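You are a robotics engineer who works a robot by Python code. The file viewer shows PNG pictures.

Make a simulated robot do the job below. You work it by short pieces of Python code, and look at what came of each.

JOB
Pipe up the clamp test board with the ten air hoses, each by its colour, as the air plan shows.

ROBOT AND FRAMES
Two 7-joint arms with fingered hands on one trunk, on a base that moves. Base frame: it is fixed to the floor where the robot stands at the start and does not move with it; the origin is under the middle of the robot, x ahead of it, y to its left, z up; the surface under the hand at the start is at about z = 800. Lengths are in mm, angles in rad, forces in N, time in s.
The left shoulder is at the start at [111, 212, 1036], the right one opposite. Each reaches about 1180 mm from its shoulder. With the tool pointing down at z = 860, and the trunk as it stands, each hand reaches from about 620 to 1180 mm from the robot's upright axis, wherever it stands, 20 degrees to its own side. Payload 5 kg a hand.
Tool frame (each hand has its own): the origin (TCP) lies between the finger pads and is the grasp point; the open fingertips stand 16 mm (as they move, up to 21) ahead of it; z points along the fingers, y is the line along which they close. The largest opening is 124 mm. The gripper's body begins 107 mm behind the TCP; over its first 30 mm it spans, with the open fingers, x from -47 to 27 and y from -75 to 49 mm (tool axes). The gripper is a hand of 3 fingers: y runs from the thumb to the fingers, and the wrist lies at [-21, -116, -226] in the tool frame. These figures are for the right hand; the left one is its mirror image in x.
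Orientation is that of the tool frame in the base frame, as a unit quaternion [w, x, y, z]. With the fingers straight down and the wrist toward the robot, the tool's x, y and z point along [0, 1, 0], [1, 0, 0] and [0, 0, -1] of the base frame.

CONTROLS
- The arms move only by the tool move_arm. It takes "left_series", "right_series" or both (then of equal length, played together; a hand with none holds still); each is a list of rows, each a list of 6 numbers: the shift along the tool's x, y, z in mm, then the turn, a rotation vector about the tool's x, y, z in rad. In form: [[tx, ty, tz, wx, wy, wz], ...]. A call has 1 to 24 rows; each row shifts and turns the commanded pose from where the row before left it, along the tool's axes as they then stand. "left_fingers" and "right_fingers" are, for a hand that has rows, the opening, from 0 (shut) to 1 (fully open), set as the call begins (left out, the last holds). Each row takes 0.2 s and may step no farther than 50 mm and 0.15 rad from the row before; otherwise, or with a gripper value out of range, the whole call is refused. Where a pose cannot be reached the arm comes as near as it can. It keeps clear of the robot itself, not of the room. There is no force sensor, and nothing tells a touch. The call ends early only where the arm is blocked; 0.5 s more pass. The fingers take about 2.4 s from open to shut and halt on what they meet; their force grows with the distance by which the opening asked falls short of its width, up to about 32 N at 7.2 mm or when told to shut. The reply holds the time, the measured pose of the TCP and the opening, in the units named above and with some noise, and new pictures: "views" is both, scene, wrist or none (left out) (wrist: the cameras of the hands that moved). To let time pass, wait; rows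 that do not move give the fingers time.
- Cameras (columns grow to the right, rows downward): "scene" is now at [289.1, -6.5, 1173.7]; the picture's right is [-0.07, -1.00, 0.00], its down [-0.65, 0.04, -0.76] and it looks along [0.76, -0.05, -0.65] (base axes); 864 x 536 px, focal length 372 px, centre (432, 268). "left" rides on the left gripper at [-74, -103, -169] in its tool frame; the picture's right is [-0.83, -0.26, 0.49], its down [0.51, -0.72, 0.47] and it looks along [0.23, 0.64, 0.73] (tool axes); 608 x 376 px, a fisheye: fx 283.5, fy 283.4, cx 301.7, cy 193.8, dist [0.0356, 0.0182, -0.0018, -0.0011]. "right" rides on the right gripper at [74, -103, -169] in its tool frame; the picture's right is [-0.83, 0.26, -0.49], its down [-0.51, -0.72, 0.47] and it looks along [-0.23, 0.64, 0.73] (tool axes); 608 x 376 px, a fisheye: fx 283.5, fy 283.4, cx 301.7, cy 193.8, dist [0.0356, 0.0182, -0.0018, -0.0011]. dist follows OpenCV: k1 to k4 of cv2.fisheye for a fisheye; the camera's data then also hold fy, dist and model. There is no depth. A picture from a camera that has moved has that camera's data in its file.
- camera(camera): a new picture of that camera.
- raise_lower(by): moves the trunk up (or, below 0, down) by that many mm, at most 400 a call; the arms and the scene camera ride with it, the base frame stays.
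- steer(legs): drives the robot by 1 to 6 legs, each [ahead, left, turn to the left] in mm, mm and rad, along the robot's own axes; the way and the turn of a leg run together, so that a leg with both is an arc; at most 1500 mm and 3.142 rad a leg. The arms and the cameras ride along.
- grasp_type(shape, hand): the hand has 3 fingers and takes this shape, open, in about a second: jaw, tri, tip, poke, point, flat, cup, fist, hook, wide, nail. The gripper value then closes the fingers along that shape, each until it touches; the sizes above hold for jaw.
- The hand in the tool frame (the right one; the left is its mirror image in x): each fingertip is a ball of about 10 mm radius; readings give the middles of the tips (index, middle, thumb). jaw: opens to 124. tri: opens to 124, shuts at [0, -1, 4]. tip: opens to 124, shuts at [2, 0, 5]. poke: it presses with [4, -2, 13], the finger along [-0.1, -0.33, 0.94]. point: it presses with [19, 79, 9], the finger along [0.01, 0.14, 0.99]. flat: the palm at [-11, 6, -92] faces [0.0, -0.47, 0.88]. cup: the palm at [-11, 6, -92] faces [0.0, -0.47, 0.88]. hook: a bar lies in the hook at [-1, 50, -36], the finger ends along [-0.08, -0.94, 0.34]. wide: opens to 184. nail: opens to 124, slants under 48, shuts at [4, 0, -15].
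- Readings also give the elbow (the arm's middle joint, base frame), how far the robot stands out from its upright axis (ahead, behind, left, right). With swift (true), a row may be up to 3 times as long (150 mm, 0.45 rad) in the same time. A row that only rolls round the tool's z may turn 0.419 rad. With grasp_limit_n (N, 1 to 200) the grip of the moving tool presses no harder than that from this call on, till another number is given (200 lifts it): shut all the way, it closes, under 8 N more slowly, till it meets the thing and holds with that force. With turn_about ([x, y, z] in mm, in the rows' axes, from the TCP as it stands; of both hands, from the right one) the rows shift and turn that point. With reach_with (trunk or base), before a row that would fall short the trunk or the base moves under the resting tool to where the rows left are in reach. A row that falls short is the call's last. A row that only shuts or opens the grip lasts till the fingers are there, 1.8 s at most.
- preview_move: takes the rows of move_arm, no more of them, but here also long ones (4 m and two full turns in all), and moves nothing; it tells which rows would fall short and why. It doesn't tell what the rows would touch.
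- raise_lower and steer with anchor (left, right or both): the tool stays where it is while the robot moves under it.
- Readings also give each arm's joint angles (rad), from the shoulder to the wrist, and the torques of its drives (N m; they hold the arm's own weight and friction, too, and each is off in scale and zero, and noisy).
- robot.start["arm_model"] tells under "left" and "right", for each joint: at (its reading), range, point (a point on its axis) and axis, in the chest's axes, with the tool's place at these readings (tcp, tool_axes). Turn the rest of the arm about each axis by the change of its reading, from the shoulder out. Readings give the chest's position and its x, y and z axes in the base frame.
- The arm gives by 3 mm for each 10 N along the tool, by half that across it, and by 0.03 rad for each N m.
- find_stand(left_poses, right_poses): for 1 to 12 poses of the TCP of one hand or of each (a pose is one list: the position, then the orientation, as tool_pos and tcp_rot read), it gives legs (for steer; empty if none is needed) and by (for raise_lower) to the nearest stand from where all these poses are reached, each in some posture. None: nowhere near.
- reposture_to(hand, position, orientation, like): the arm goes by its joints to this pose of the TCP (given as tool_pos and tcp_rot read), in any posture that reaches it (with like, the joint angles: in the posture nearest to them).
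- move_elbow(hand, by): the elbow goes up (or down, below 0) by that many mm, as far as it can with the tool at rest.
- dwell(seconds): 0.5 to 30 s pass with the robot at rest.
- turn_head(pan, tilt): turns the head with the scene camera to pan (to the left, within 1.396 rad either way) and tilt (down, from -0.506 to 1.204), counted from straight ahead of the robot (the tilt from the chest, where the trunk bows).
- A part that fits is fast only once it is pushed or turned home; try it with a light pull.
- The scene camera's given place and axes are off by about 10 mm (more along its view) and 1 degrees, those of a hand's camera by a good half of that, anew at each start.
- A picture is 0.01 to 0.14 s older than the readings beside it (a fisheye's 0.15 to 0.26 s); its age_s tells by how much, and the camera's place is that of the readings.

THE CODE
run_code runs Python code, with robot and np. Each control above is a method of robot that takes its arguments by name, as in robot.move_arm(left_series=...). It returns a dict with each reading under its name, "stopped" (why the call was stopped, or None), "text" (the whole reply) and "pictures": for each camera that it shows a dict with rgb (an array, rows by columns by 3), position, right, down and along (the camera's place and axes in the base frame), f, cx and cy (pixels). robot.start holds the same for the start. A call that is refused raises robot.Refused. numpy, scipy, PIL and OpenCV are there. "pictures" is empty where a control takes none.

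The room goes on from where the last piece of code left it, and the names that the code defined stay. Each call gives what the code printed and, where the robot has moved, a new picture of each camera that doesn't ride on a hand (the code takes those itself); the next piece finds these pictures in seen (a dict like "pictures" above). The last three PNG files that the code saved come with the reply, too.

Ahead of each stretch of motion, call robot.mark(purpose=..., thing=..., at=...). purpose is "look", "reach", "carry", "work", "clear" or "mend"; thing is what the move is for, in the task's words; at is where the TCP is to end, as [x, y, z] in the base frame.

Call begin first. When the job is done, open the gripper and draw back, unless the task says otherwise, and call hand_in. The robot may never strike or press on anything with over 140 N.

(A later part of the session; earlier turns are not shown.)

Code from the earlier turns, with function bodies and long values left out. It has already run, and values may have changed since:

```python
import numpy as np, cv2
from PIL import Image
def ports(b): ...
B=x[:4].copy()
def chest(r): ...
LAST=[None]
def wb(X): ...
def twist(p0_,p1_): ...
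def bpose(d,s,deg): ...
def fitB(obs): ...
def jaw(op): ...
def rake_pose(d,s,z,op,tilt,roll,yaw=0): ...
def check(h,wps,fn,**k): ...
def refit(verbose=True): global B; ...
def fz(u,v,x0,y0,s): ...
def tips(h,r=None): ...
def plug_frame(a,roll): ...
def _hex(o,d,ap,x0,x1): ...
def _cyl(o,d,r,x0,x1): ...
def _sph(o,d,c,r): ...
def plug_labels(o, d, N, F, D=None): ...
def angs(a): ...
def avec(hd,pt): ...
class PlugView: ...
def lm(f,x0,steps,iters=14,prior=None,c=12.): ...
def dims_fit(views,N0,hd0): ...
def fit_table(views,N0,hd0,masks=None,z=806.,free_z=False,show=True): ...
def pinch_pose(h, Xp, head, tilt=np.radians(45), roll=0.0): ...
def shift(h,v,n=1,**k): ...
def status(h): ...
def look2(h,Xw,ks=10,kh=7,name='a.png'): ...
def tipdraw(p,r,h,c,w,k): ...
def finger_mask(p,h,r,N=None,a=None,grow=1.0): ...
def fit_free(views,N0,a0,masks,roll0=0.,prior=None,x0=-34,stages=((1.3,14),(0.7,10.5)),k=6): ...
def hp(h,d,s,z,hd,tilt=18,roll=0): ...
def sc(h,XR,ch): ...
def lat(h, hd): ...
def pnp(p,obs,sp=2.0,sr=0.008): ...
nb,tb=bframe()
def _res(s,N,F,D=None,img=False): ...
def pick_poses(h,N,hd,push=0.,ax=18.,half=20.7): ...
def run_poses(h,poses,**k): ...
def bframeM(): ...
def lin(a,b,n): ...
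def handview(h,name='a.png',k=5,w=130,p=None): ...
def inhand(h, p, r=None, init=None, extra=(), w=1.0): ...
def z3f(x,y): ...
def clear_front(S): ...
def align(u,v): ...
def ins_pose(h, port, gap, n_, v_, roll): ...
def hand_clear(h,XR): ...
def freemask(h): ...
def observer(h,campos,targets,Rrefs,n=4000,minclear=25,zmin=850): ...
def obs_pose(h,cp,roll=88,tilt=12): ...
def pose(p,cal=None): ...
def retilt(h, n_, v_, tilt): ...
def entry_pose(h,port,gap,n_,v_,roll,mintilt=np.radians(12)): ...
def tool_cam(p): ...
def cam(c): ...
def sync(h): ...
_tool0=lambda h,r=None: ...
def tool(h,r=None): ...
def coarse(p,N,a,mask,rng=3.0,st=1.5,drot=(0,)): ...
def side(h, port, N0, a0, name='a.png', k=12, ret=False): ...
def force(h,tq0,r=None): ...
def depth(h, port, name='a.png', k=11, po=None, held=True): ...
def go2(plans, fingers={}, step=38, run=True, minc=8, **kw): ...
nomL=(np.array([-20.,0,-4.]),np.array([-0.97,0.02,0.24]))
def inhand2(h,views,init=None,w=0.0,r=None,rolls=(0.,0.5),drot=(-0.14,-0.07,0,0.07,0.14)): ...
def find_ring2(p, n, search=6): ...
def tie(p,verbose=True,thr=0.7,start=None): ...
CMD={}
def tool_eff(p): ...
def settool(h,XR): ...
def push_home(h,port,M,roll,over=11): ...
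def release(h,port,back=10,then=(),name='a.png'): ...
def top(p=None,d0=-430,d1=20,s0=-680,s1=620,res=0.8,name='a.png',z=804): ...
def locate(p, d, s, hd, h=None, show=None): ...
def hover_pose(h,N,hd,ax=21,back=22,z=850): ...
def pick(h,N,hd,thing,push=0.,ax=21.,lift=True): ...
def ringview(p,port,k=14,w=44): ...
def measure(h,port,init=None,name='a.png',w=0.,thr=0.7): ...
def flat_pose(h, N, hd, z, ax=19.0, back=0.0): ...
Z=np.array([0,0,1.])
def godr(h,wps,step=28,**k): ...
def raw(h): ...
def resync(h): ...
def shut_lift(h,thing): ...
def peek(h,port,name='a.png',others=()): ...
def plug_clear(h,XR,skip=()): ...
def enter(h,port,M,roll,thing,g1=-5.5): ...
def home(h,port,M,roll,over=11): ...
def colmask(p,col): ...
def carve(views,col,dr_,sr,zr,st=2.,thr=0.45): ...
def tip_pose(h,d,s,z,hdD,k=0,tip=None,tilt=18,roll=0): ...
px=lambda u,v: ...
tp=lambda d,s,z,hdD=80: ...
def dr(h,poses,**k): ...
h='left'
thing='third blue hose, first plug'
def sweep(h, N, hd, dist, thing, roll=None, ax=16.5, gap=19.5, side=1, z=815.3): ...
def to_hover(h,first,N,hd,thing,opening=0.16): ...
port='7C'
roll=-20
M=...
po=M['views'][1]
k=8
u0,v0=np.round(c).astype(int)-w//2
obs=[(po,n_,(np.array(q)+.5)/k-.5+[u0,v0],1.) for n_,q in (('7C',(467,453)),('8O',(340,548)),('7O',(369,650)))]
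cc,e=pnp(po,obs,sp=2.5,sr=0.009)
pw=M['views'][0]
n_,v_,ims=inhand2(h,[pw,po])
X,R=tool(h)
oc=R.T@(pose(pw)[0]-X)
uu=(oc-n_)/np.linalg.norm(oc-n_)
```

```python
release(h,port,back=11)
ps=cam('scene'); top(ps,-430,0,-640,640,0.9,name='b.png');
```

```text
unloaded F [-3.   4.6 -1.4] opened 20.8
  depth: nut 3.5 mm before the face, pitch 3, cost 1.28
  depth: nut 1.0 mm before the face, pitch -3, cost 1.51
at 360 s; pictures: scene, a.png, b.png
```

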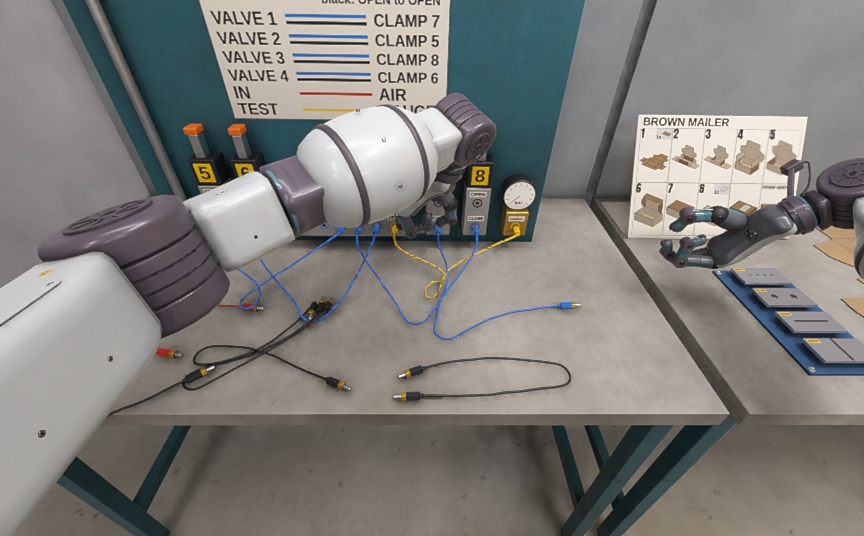

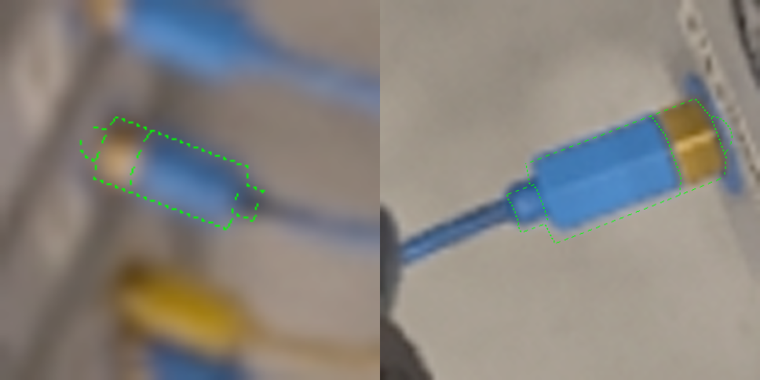

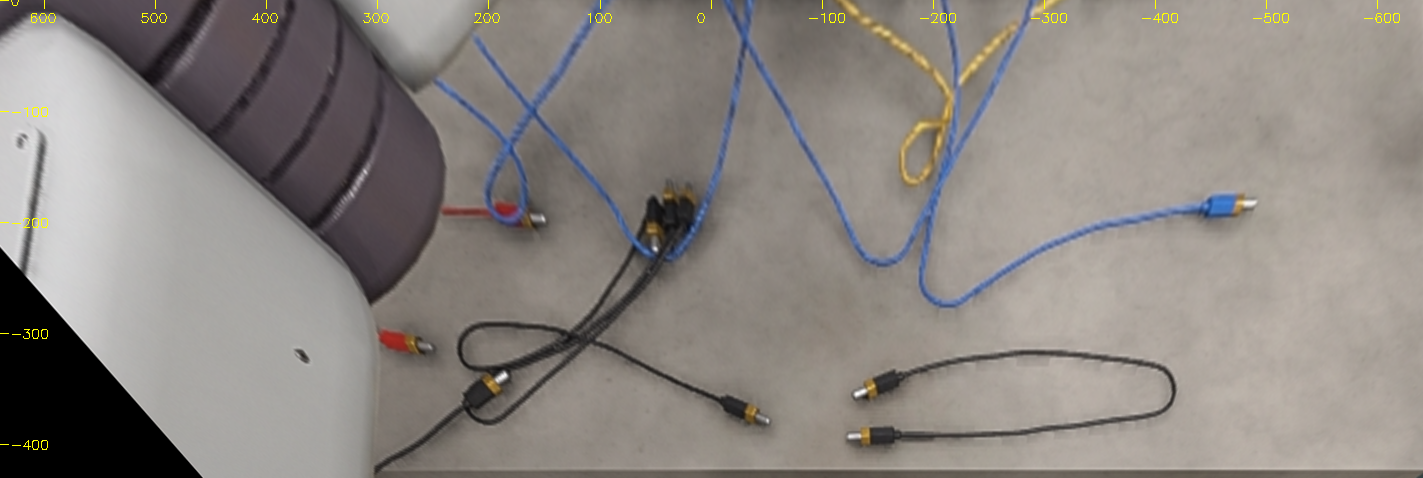

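```python
def approach(h,N0,hd0,thing,via,other=None,name='a.png',full=None):
    CMD[h]=LAST[0].get(h+'_raw',tool(h)); settool(h,CMD[h]); Hv=hover_pose(h,N0,hd0)
    robot.mark(purpose="reach", thing=thing, at=pick_poses(h,N0,hd0,ax=21)[-1][0].tolist())
    pl_={h:list(via)+[Hv]}; pl_.update(other or {}); r=go2(pl_)
    if not r: return None,None,None
    p=cam(h); tie(p); CMD[h]=tool_eff(p); settool(h,CMD[h]); N,hd=locate(p,*wb(N0)[:2],np.degrees(hd0-B[3]),h=h,show=name)
    if full: Image.fromarray(cv2.resize(p['rgb'],None,fx=1.6,fy=1.6,interpolation=cv2.INTER_CUBIC)).save(full)
    return N,hd,p
thing='third blue hose, second plug'
N0,hd0=locate(ps,-184,-478,-85)
N,hd,p=approach(h,N0,hd0,thing,[hp(h,-140,-290,935,-40,18,-12)])
```

```text
plug at [-185.  -475.3  806. ] heading -84.6 cost 1.78
left rows 13 clear board/parts/bench [76. 51. 39.]
between arms 182
left err [ 1.3  1.2 -0.1] q [ 1.94  0.11 -1.64  1.48  0.7  -1.27  1.86] open 20.7
left rings ['3O', '4O', '7O', '8O'] rms 0.02 cal [-0.1  6.9  5.7] [0.3  0.08 0.4 ]
plug at [-185.8 -475.1  806. ] heading -86.1 cost 1.08
at 363 s; pictures: scene, a.png
```

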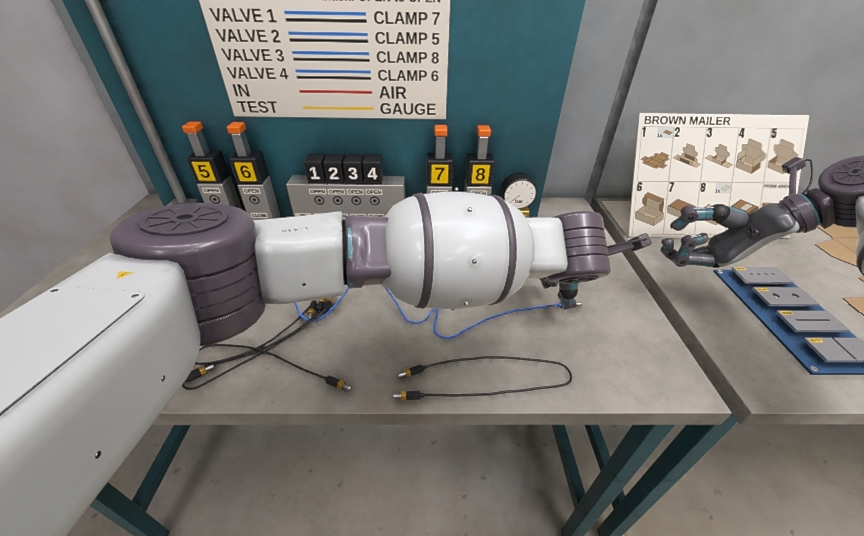

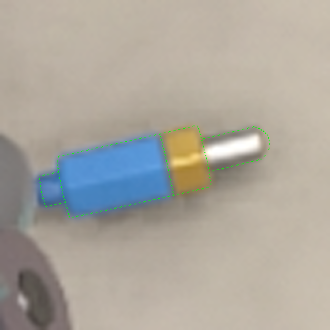

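```python
r=pick(h,N,hd,thing); p,im=handview(h,name='b.png')
port='1C'; roll=-42
print(plug_clear(h,ins_pose(h,port,-14,*nomL,roll)))
if 3<r['left_opening']<10:
    XR=ins_pose(h,port,28,*nomL,roll)
    robot.mark(purpose="carry", thing=thing+" to valve 1 CLOSE", at=XR[0].tolist())
    r=go2({'left':[hp(h,-295,-370,950,-75,18,-8),hp(h,-375,-190,1005,-55,18,-22),hp(h,-270,0,985,-22,17,-36),hp(h,-125,68,915,-3,16,-42),XR],
           'right':[obs_pose('right',(-115,-700,1055)),obs_pose('right',(-120,-370,1045))]},grasp_limit_n=15)
    if r: M=measure(h,port)
```

```text
shut: open 7.9 tips [-5.8, 13.8, -14.1] [-2.8, -17.5, -16.9]
lifted: open 5.7
{'2C': 19.1}
left rows 24 clear board/parts/bench [58. 47. 48.]
right rows 24 clear board/parts/bench [148. 114.  71.]
between arms 166
left err [ 2.8  0.2 -2.3] q [ 1.84  0.7  -1.26  1.29  1.29 -1.42  2.28] open 3.2
right err [ 1.1  1.2 -1.6] q [ 1.56  0.7  -0.99  1.59  1.7  -1.05  2.4 ] open 20.6
in hand: nut [-24.7  -2.1  -4.3] axis [-0.98 -0.05  0.17] seat [-4.5 -1.  -7.8] roll 12 cost 1.90 | yaw -0.2 pitch 5.7 | one-view tip off [-0.3 -0.4 -2.9]
  rings ['IN', '1O', '2O', '3O', '1C'] 6 tip from 1C [-22.8   0.2   2.9]
at 372 s; pictures: scene, b.png, a.png
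```

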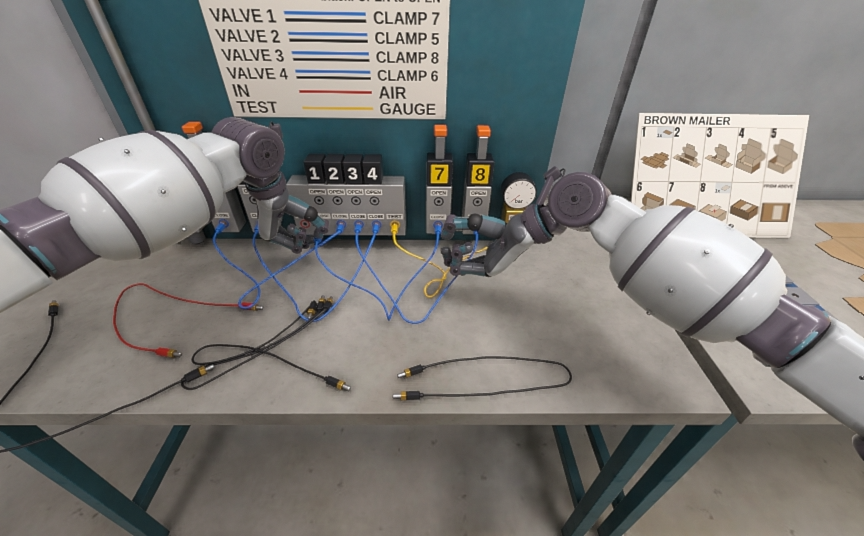

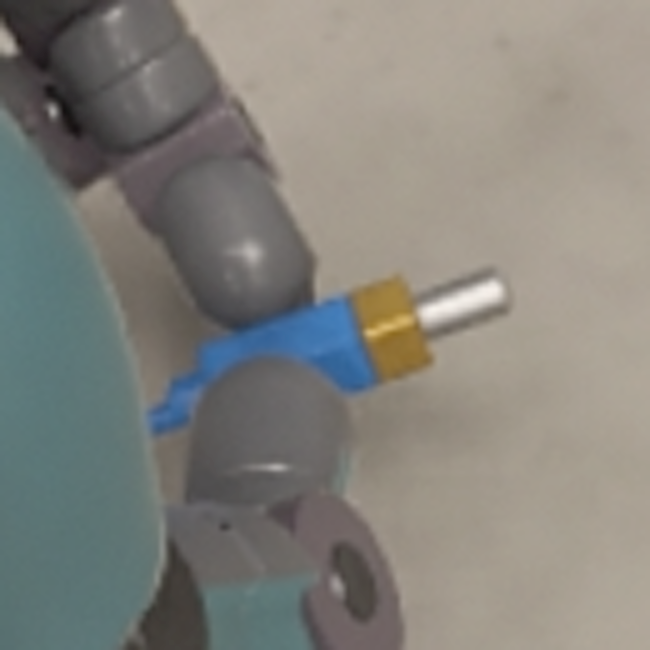

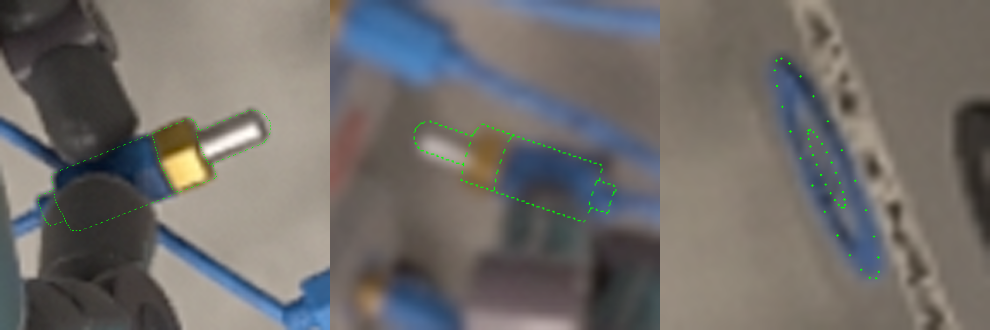

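```python
F,d=enter(h,port,M,roll,thing)
```

```text
entered: F [ 5.1 -0.3  0.1]
  depth: nut 11.0 mm before the face, pitch -3, cost 1.73
at 374 s; pictures: scene, a.png
```

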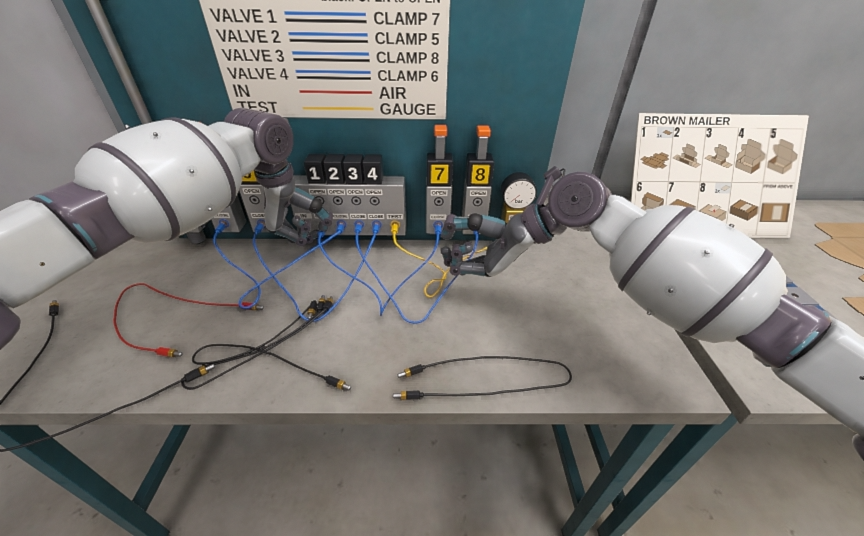

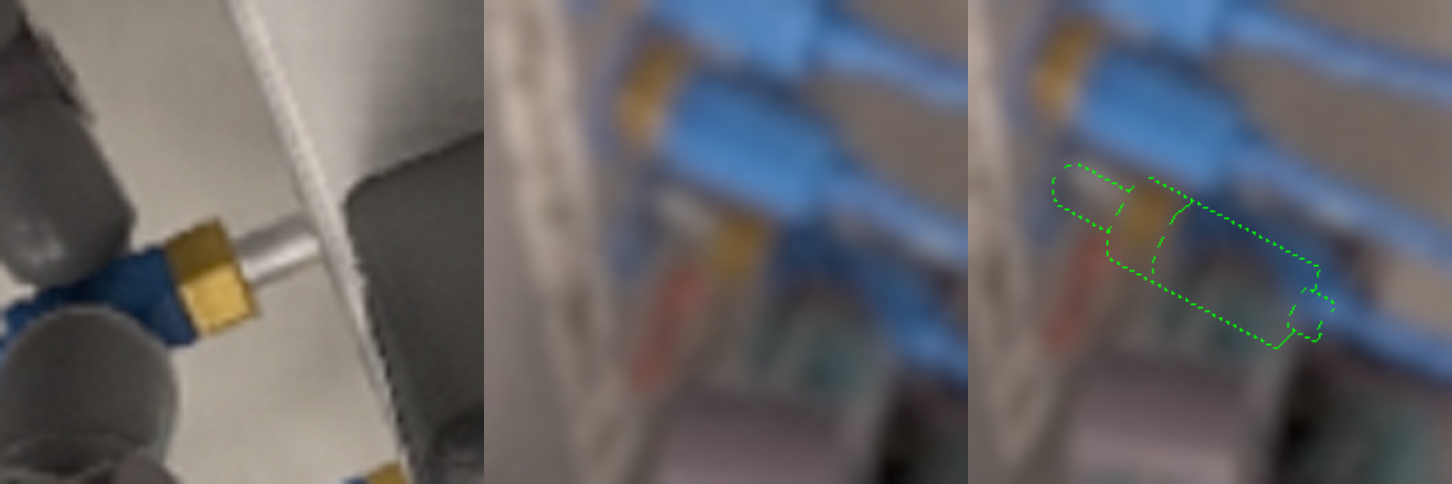

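```python
X,R=CMD[h]; robot.mark(purpose="work", thing=thing+" into 1C", at=(X+1.6*Z+1.5*nb).tolist())
dr(h,[(X+1.6*Z,R),(X+1.6*Z+1.5*nb,R)]); print(force(h,M['tq']).round(1)); d,i2=depth(h,port,None); pw=peek(h,port,others=[i2])
```

```text
[ 5.8 -0.5  2.2]
  depth: nut 11.5 mm before the face, pitch -3, cost 1.79
at 375 s; pictures: scene, a.png
```

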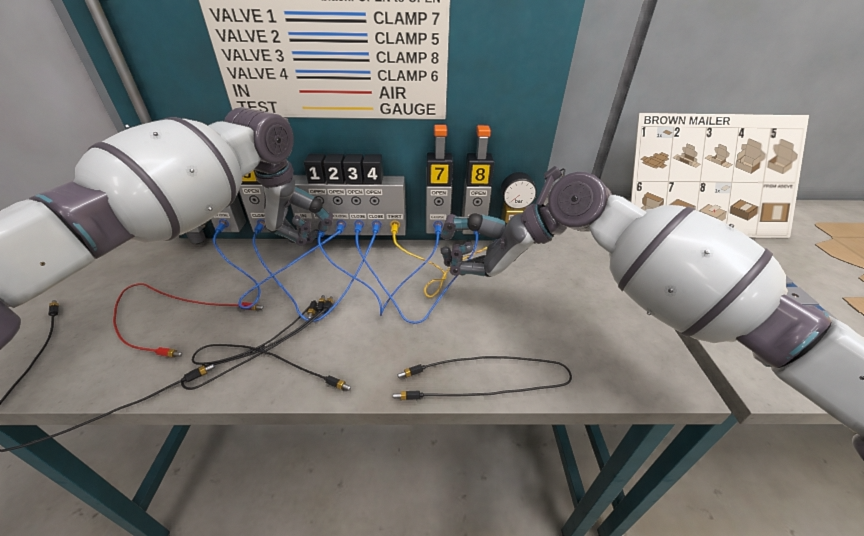

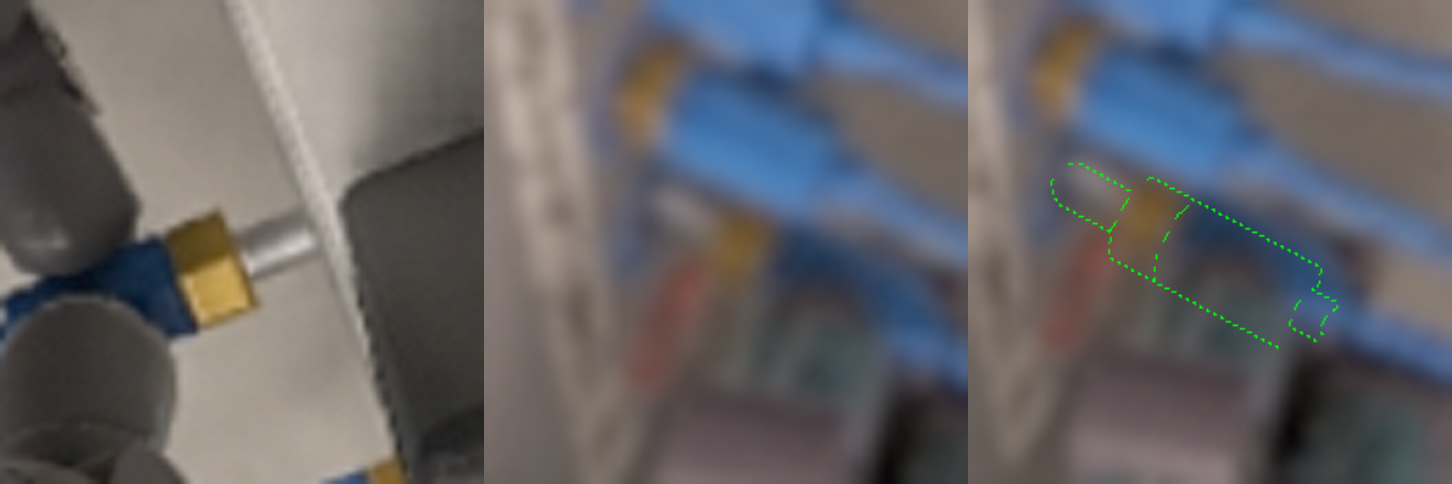

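```python
X,R=CMD[h]; robot.mark(purpose="mend", thing=thing+" into 1C", at=(X-20*nb).tolist())
dr(h,[(X-8*nb,R),(X-20*nb,R)]); ck=CMD[h]
M=measure(h,port); print('eff-cmd',(bframeM()@(CMD[h][0]-ck[0])).round(1))
```

```text
in hand: nut [-22.1  -0.3  -1.6] axis [-0.96  0.02  0.27] seat [-4.5 -0.7 -6.4] roll 11 cost 1.54 | yaw 0.7 pitch -5.0 | one-view tip off [0.3 0.3 1.9]
  rings [] 6 tip from 1C [-15.3  -1.   -2. ]
eff-cmd [-0.1  0.2  1.4]
at 375 s; pictures: scene, a.png
```

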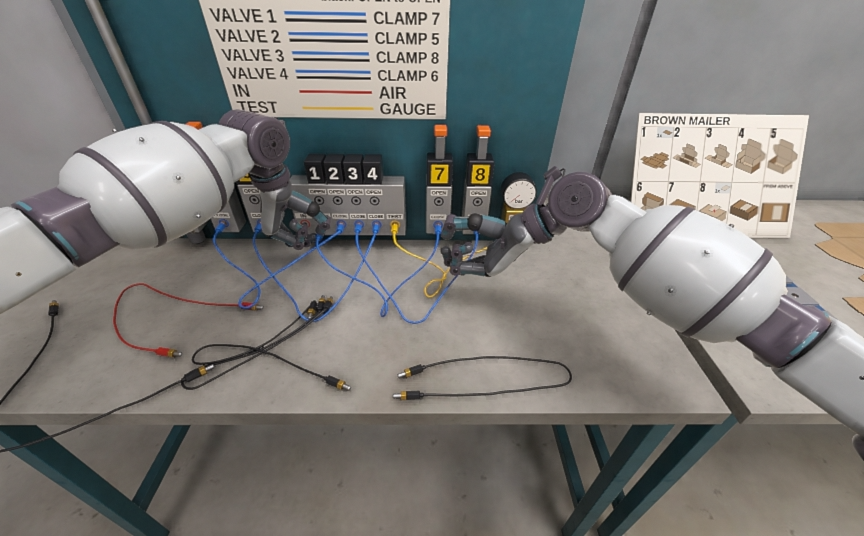

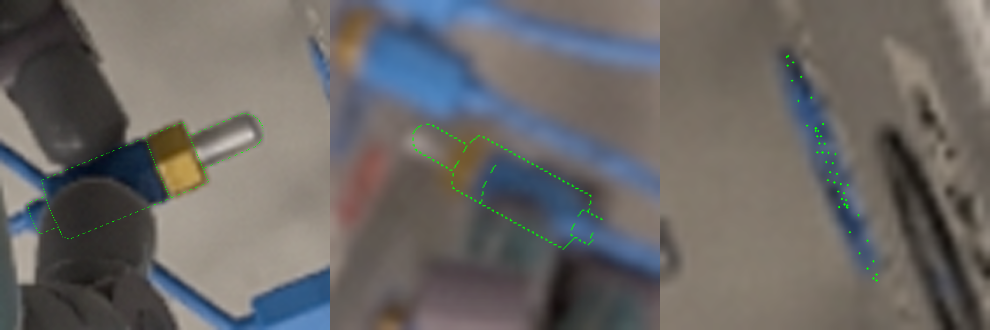

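```python
F,d=enter(h,port,M,roll,thing)
```

```text
entered: F [3.3 0.1 1.3]
  depth: nut 9.5 mm before the face, pitch 0, cost 1.88
at 377 s; pictures: scene, a.png
```

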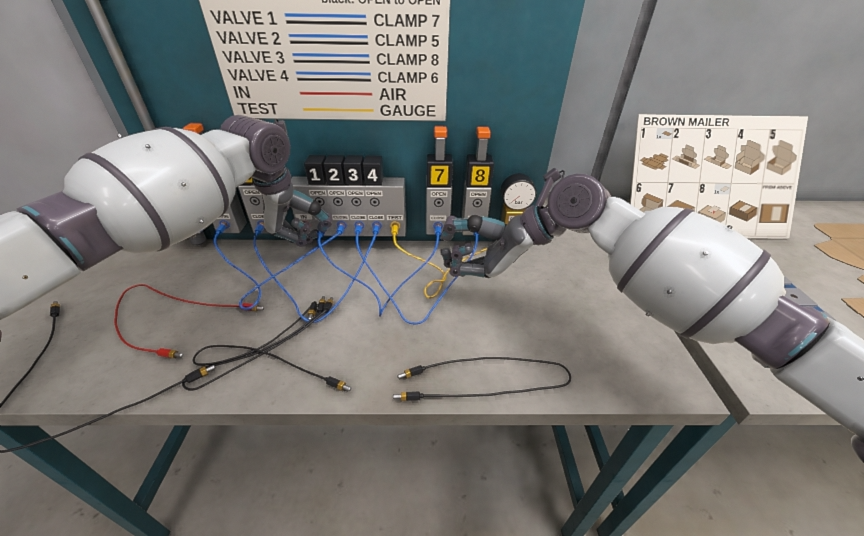

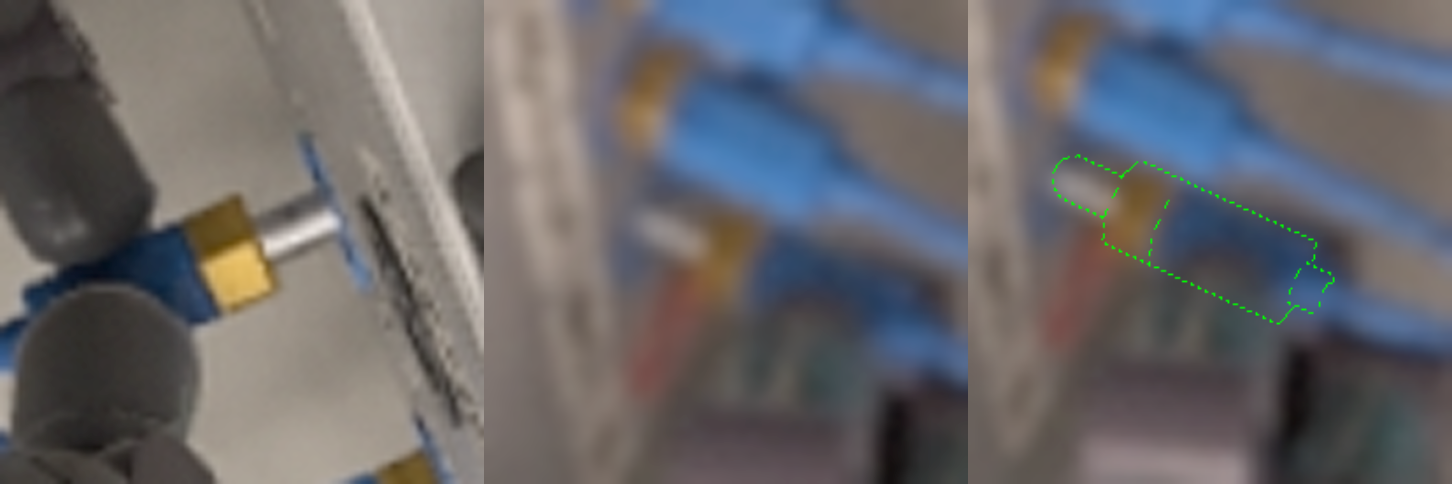

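```python
F,d=home(h,port,M,roll,over=12.5)
```

```text
pushed: F [25.   0.6  3.2] tips [-5.8, 12.3, -12.7] [-0.5, -14.4, -17.2]
  depth: nut -1.5 mm before the face, pitch 0, cost 1.69
at 378 s; pictures: scene, a.png
```

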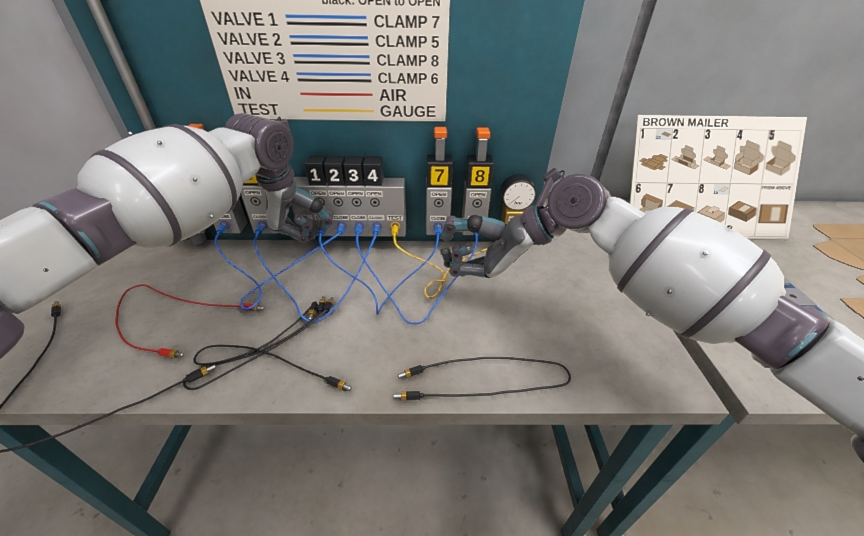

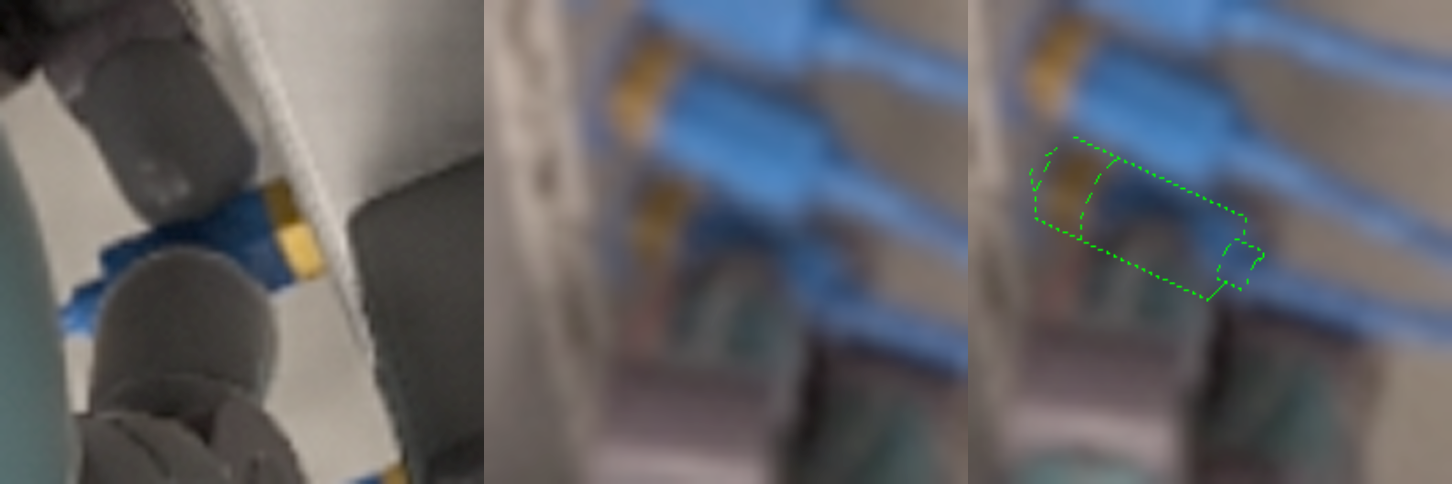

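```python
release(h,port,back=11)
ps=cam('scene'); top(ps,-430,0,-250,640,0.62,name='b.png')
pl=cam('left'); Image.fromarray(cv2.resize(pl['rgb'],None,fx=1.8,fy=1.8,interpolation=cv2.INTER_CUBIC)).save('c.png')
```

```text
unloaded F [-3.3 -0.4  2.6] opened 20.4
  depth: nut -0.0 mm before the face, pitch 0, cost 1.58
  depth: nut 0.5 mm before the face, pitch -3, cost 1.33
at 382 s; pictures: scene, a.png, b.png, c.png
```

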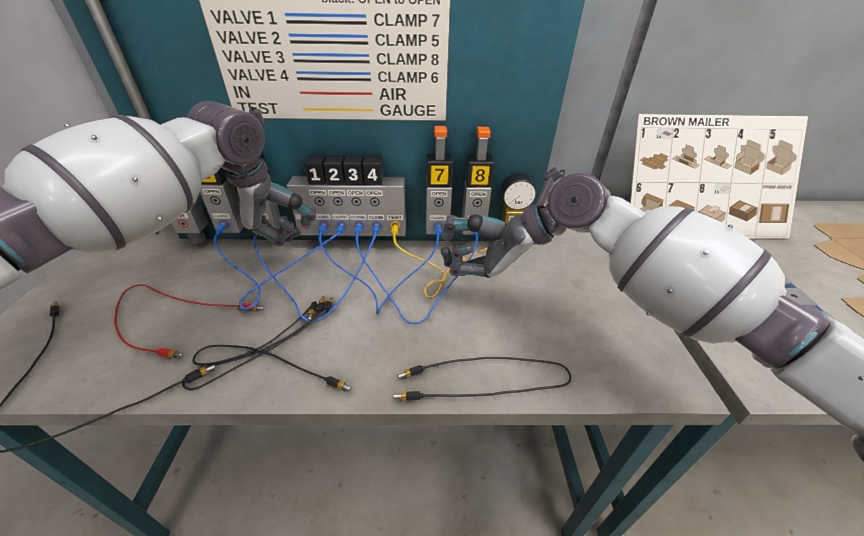

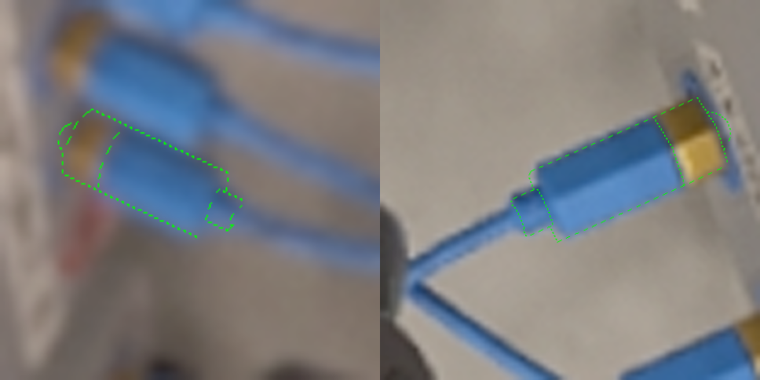

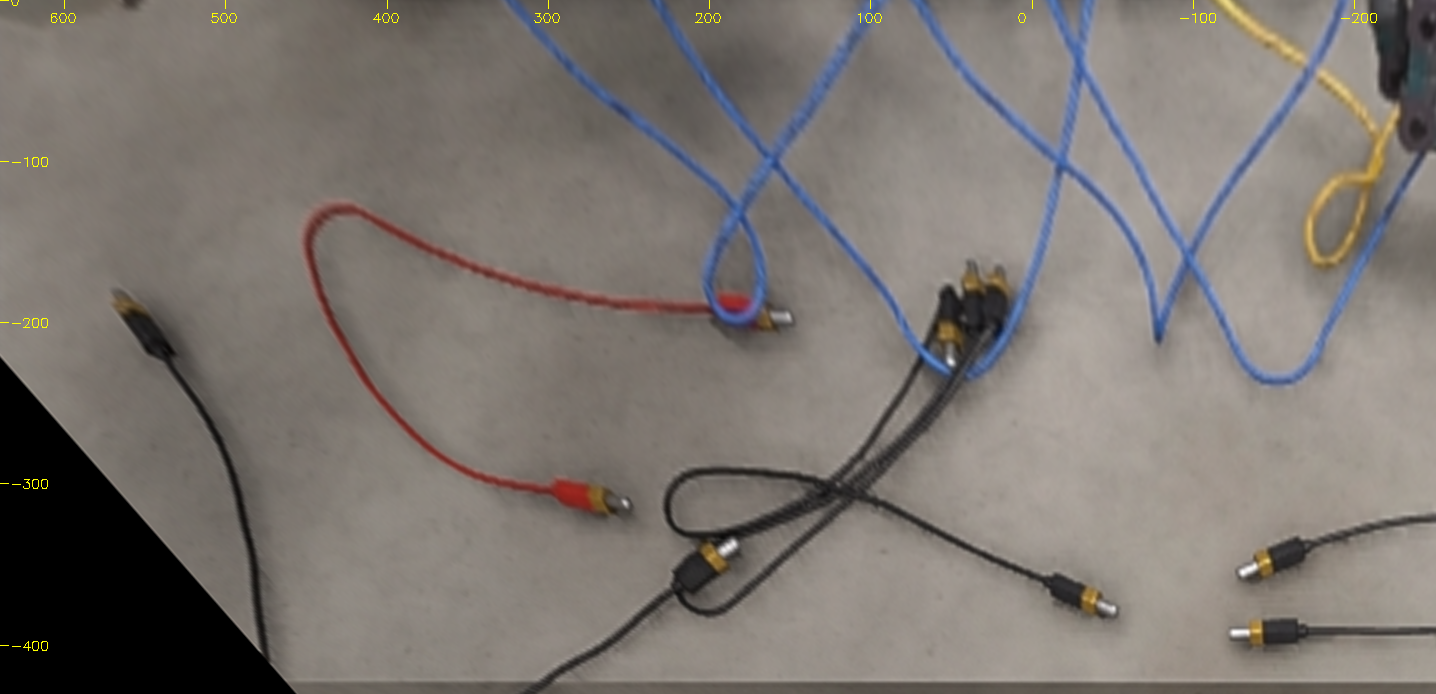

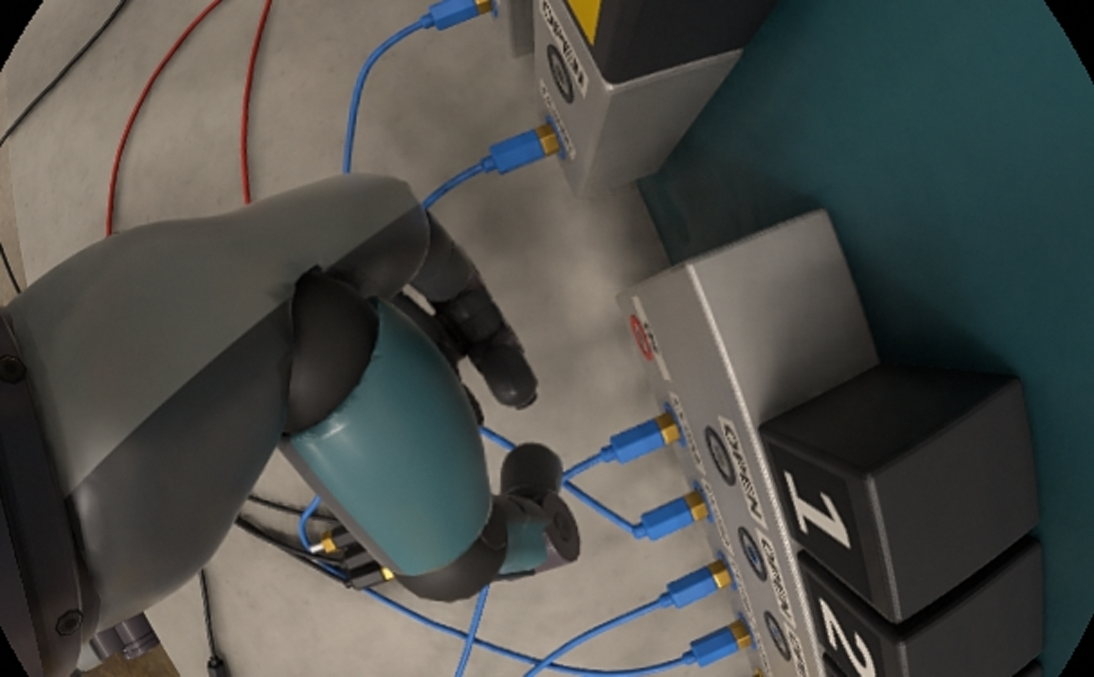

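```python
thing='red hose, first plug'
N0,hd0=locate(ps,-310,262,-103)
N,hd,p=approach(h,N0,hd0,thing,[hp(h,-170,150,945,-30,17,-28),hp(h,-275,275,900,-85,18,-5)],full='b.png')
```

```text
plug at [-312.2  259.9  806. ] heading -100.3 cost 0.75
left rows 16 clear board/parts/bench [78. 63. 39.]
between arms 264
left err [-0.4  0.6  3.3] q [ 1.61  1.48 -1.32  1.82  1.54 -0.62  0.37] open 20.2
left rings ['AIR', '5O', 'IN'] rms 0.04 cal [-1.5  6.9  6. ] [0.2  0.02 0.09]
plug at [-312.7  260.1  806. ] heading -100.0 cost 0.77
at 385 s; pictures: scene, a.png, b.png
```

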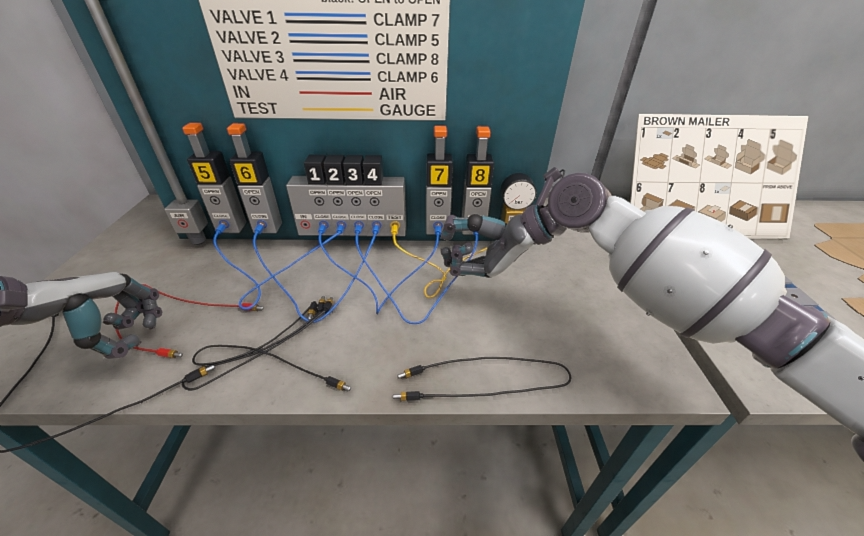

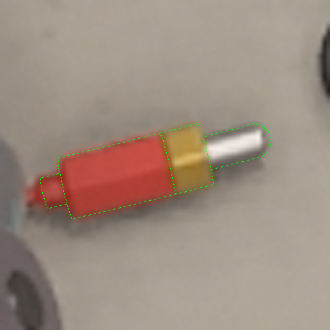

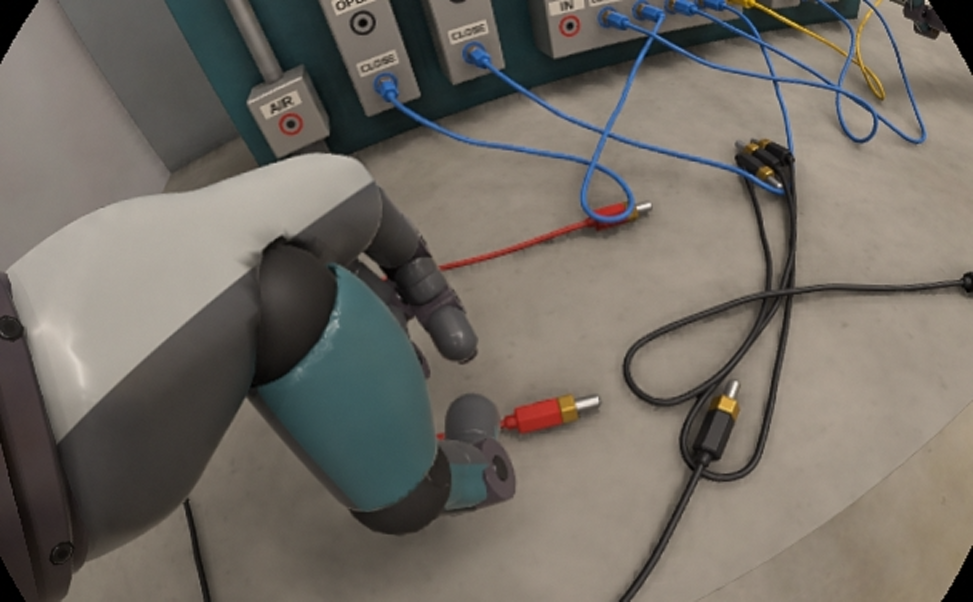

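```python
r=pick(h,N,hd,thing); p,im=handview(h,name='b.png')
port='AIR'; roll=-47
XR=ins_pose(h,port,28,*nomL,roll); ch=chest(LAST[0])
print(sc(h,hp(h,-230,735,1010,-60,18,-20),ch),sc(h,ins_pose(h,port,-25,*nomL,roll),ch),sc(h,ins_pose(h,port,-25,*nomL,-20),ch))
if 3<r['left_opening']<10:
    T=hp(h,-235,735,1010,-70,18,-10)
    robot.mark(purpose="carry", thing=thing+", drawing the hose free", at=T[0].tolist())
    r=go2({'left':[hp(h,-300,480,935,-90,18,-4),T],'right':[obs_pose('right',(-120,-80,1045))]},grasp_limit_n=12)
ps=cam('scene'); top(ps,-430,0,-250,640,0.62,name='a.png');
```

```text
shut: open 8.3 tips [-6.1, 12.5, -13.4] [-2.8, -17.3, -16.9]
lifted: open 6.0
-1 0.12110211052807662 0.7134387598063123
left rows 15 clear board/parts/bench [283. 239.  43.]
right rows 15 clear board/parts/bench [148. 103.  71.]
between arms 489
left err [ 1.6 -1.5 -3.2] q [ 2.12  1.02 -1.2   0.21  1.61 -1.26 -0.27] open 4.7
right err [-2.3 -0.3 -0.3] q [ 1.67  0.25 -1.16  1.43  1.41 -0.93  2.72] open 20.6
at 393 s; pictures: scene, b.png, a.png
```

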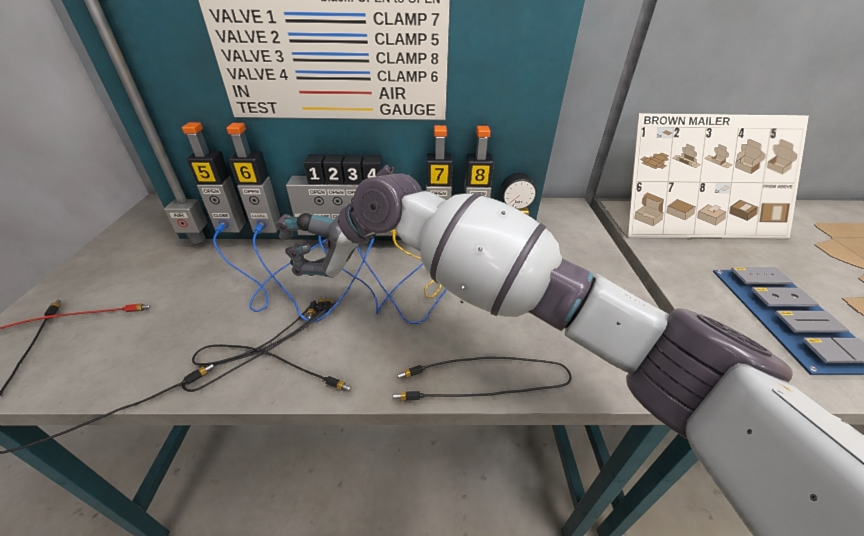

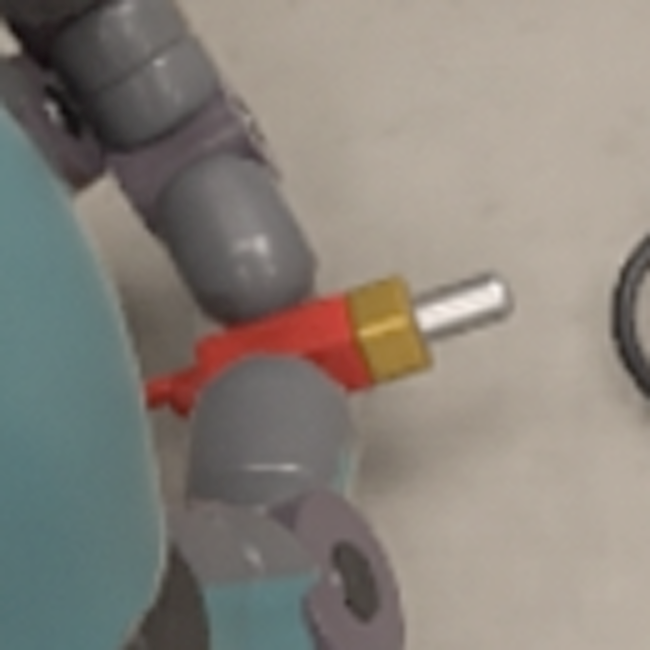

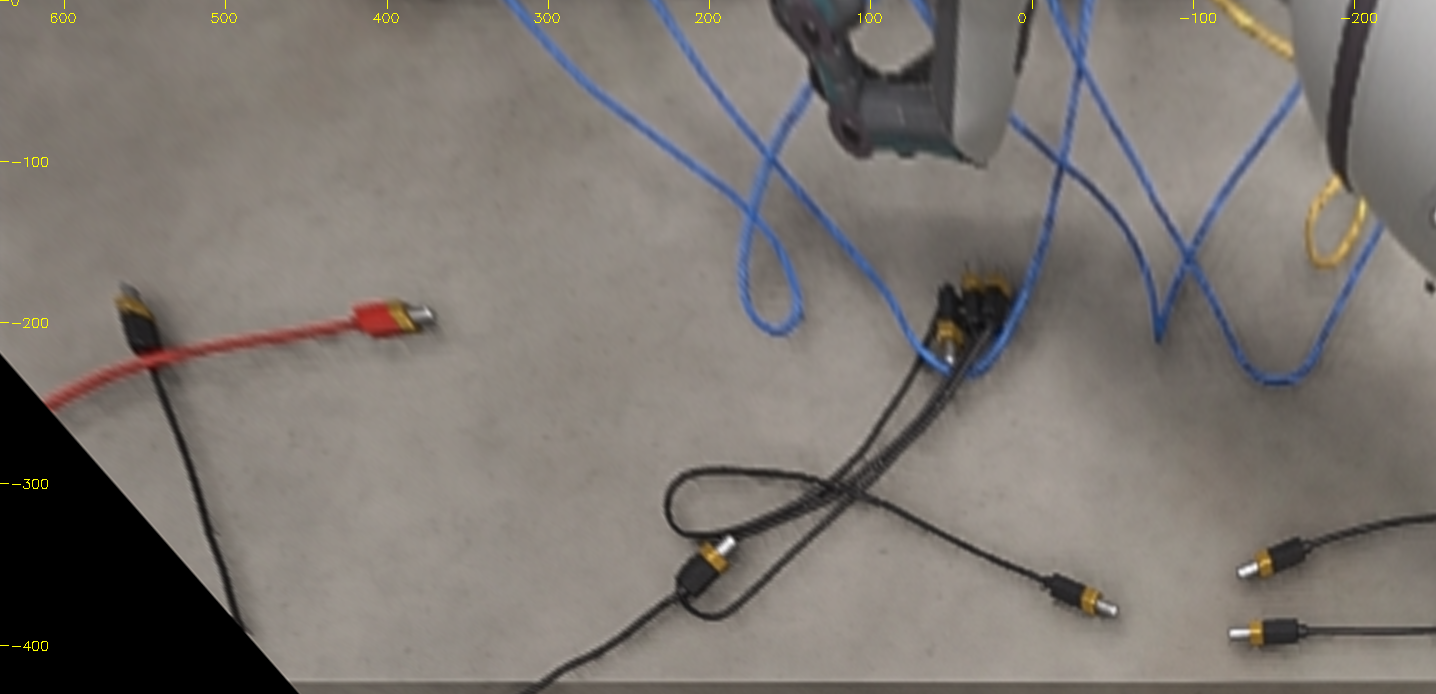

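```python
roll=-20; XR=ins_pose(h,port,28,*nomL,roll); print(plug_clear(h,ins_pose(h,port,-14,*nomL,roll)))
robot.mark(purpose="carry", thing=thing+" to AIR", at=XR[0].tolist())
r=go2({'left':[hp(h,-165,590,975,-42,18,-12),hp(h,-120,430,915,-12,16,-18),XR]},grasp_limit_n=15)
if r: M=measure(h,port)
```

```text
{}
left rows 13 clear board/parts/bench [58. 29. 66.]
between arms 223
left err [ 1.4 -0.8  0.5] q [ 1.93  0.88 -1.4   1.06  1.12 -1.39  1.88] open 4.4
in hand: nut [-22.7  -1.3  -3.5] axis [-0.97  0.01  0.26] seat [-4.5 -1.5 -8.4] roll 31 cost 0.76 | yaw -0.6 pitch -0.8 | one-view tip off [-0. -0. -0.]
  rings ['AIR'] 5 tip from AIR [-23.9  -2.1   0.9]
at 397 s; pictures: scene, a.png
```

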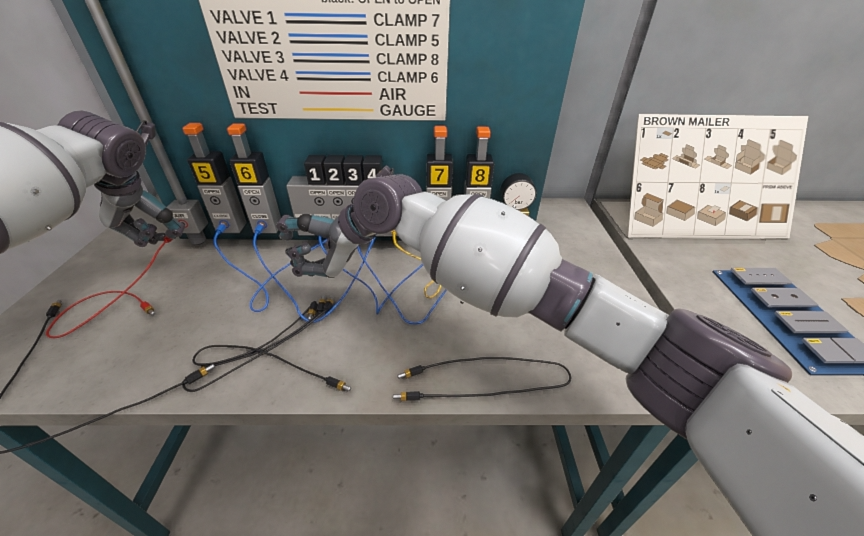

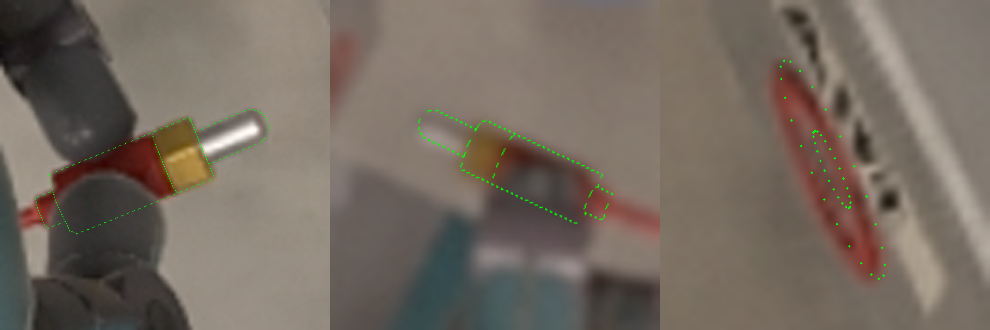

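```python
F,d=enter(h,port,M,roll,thing)
```

```text
entered: F [0.1 1.  0.1]
  depth: nut 11.5 mm before the face, pitch 0, cost 1.30
at 398 s; pictures: scene, a.png
```

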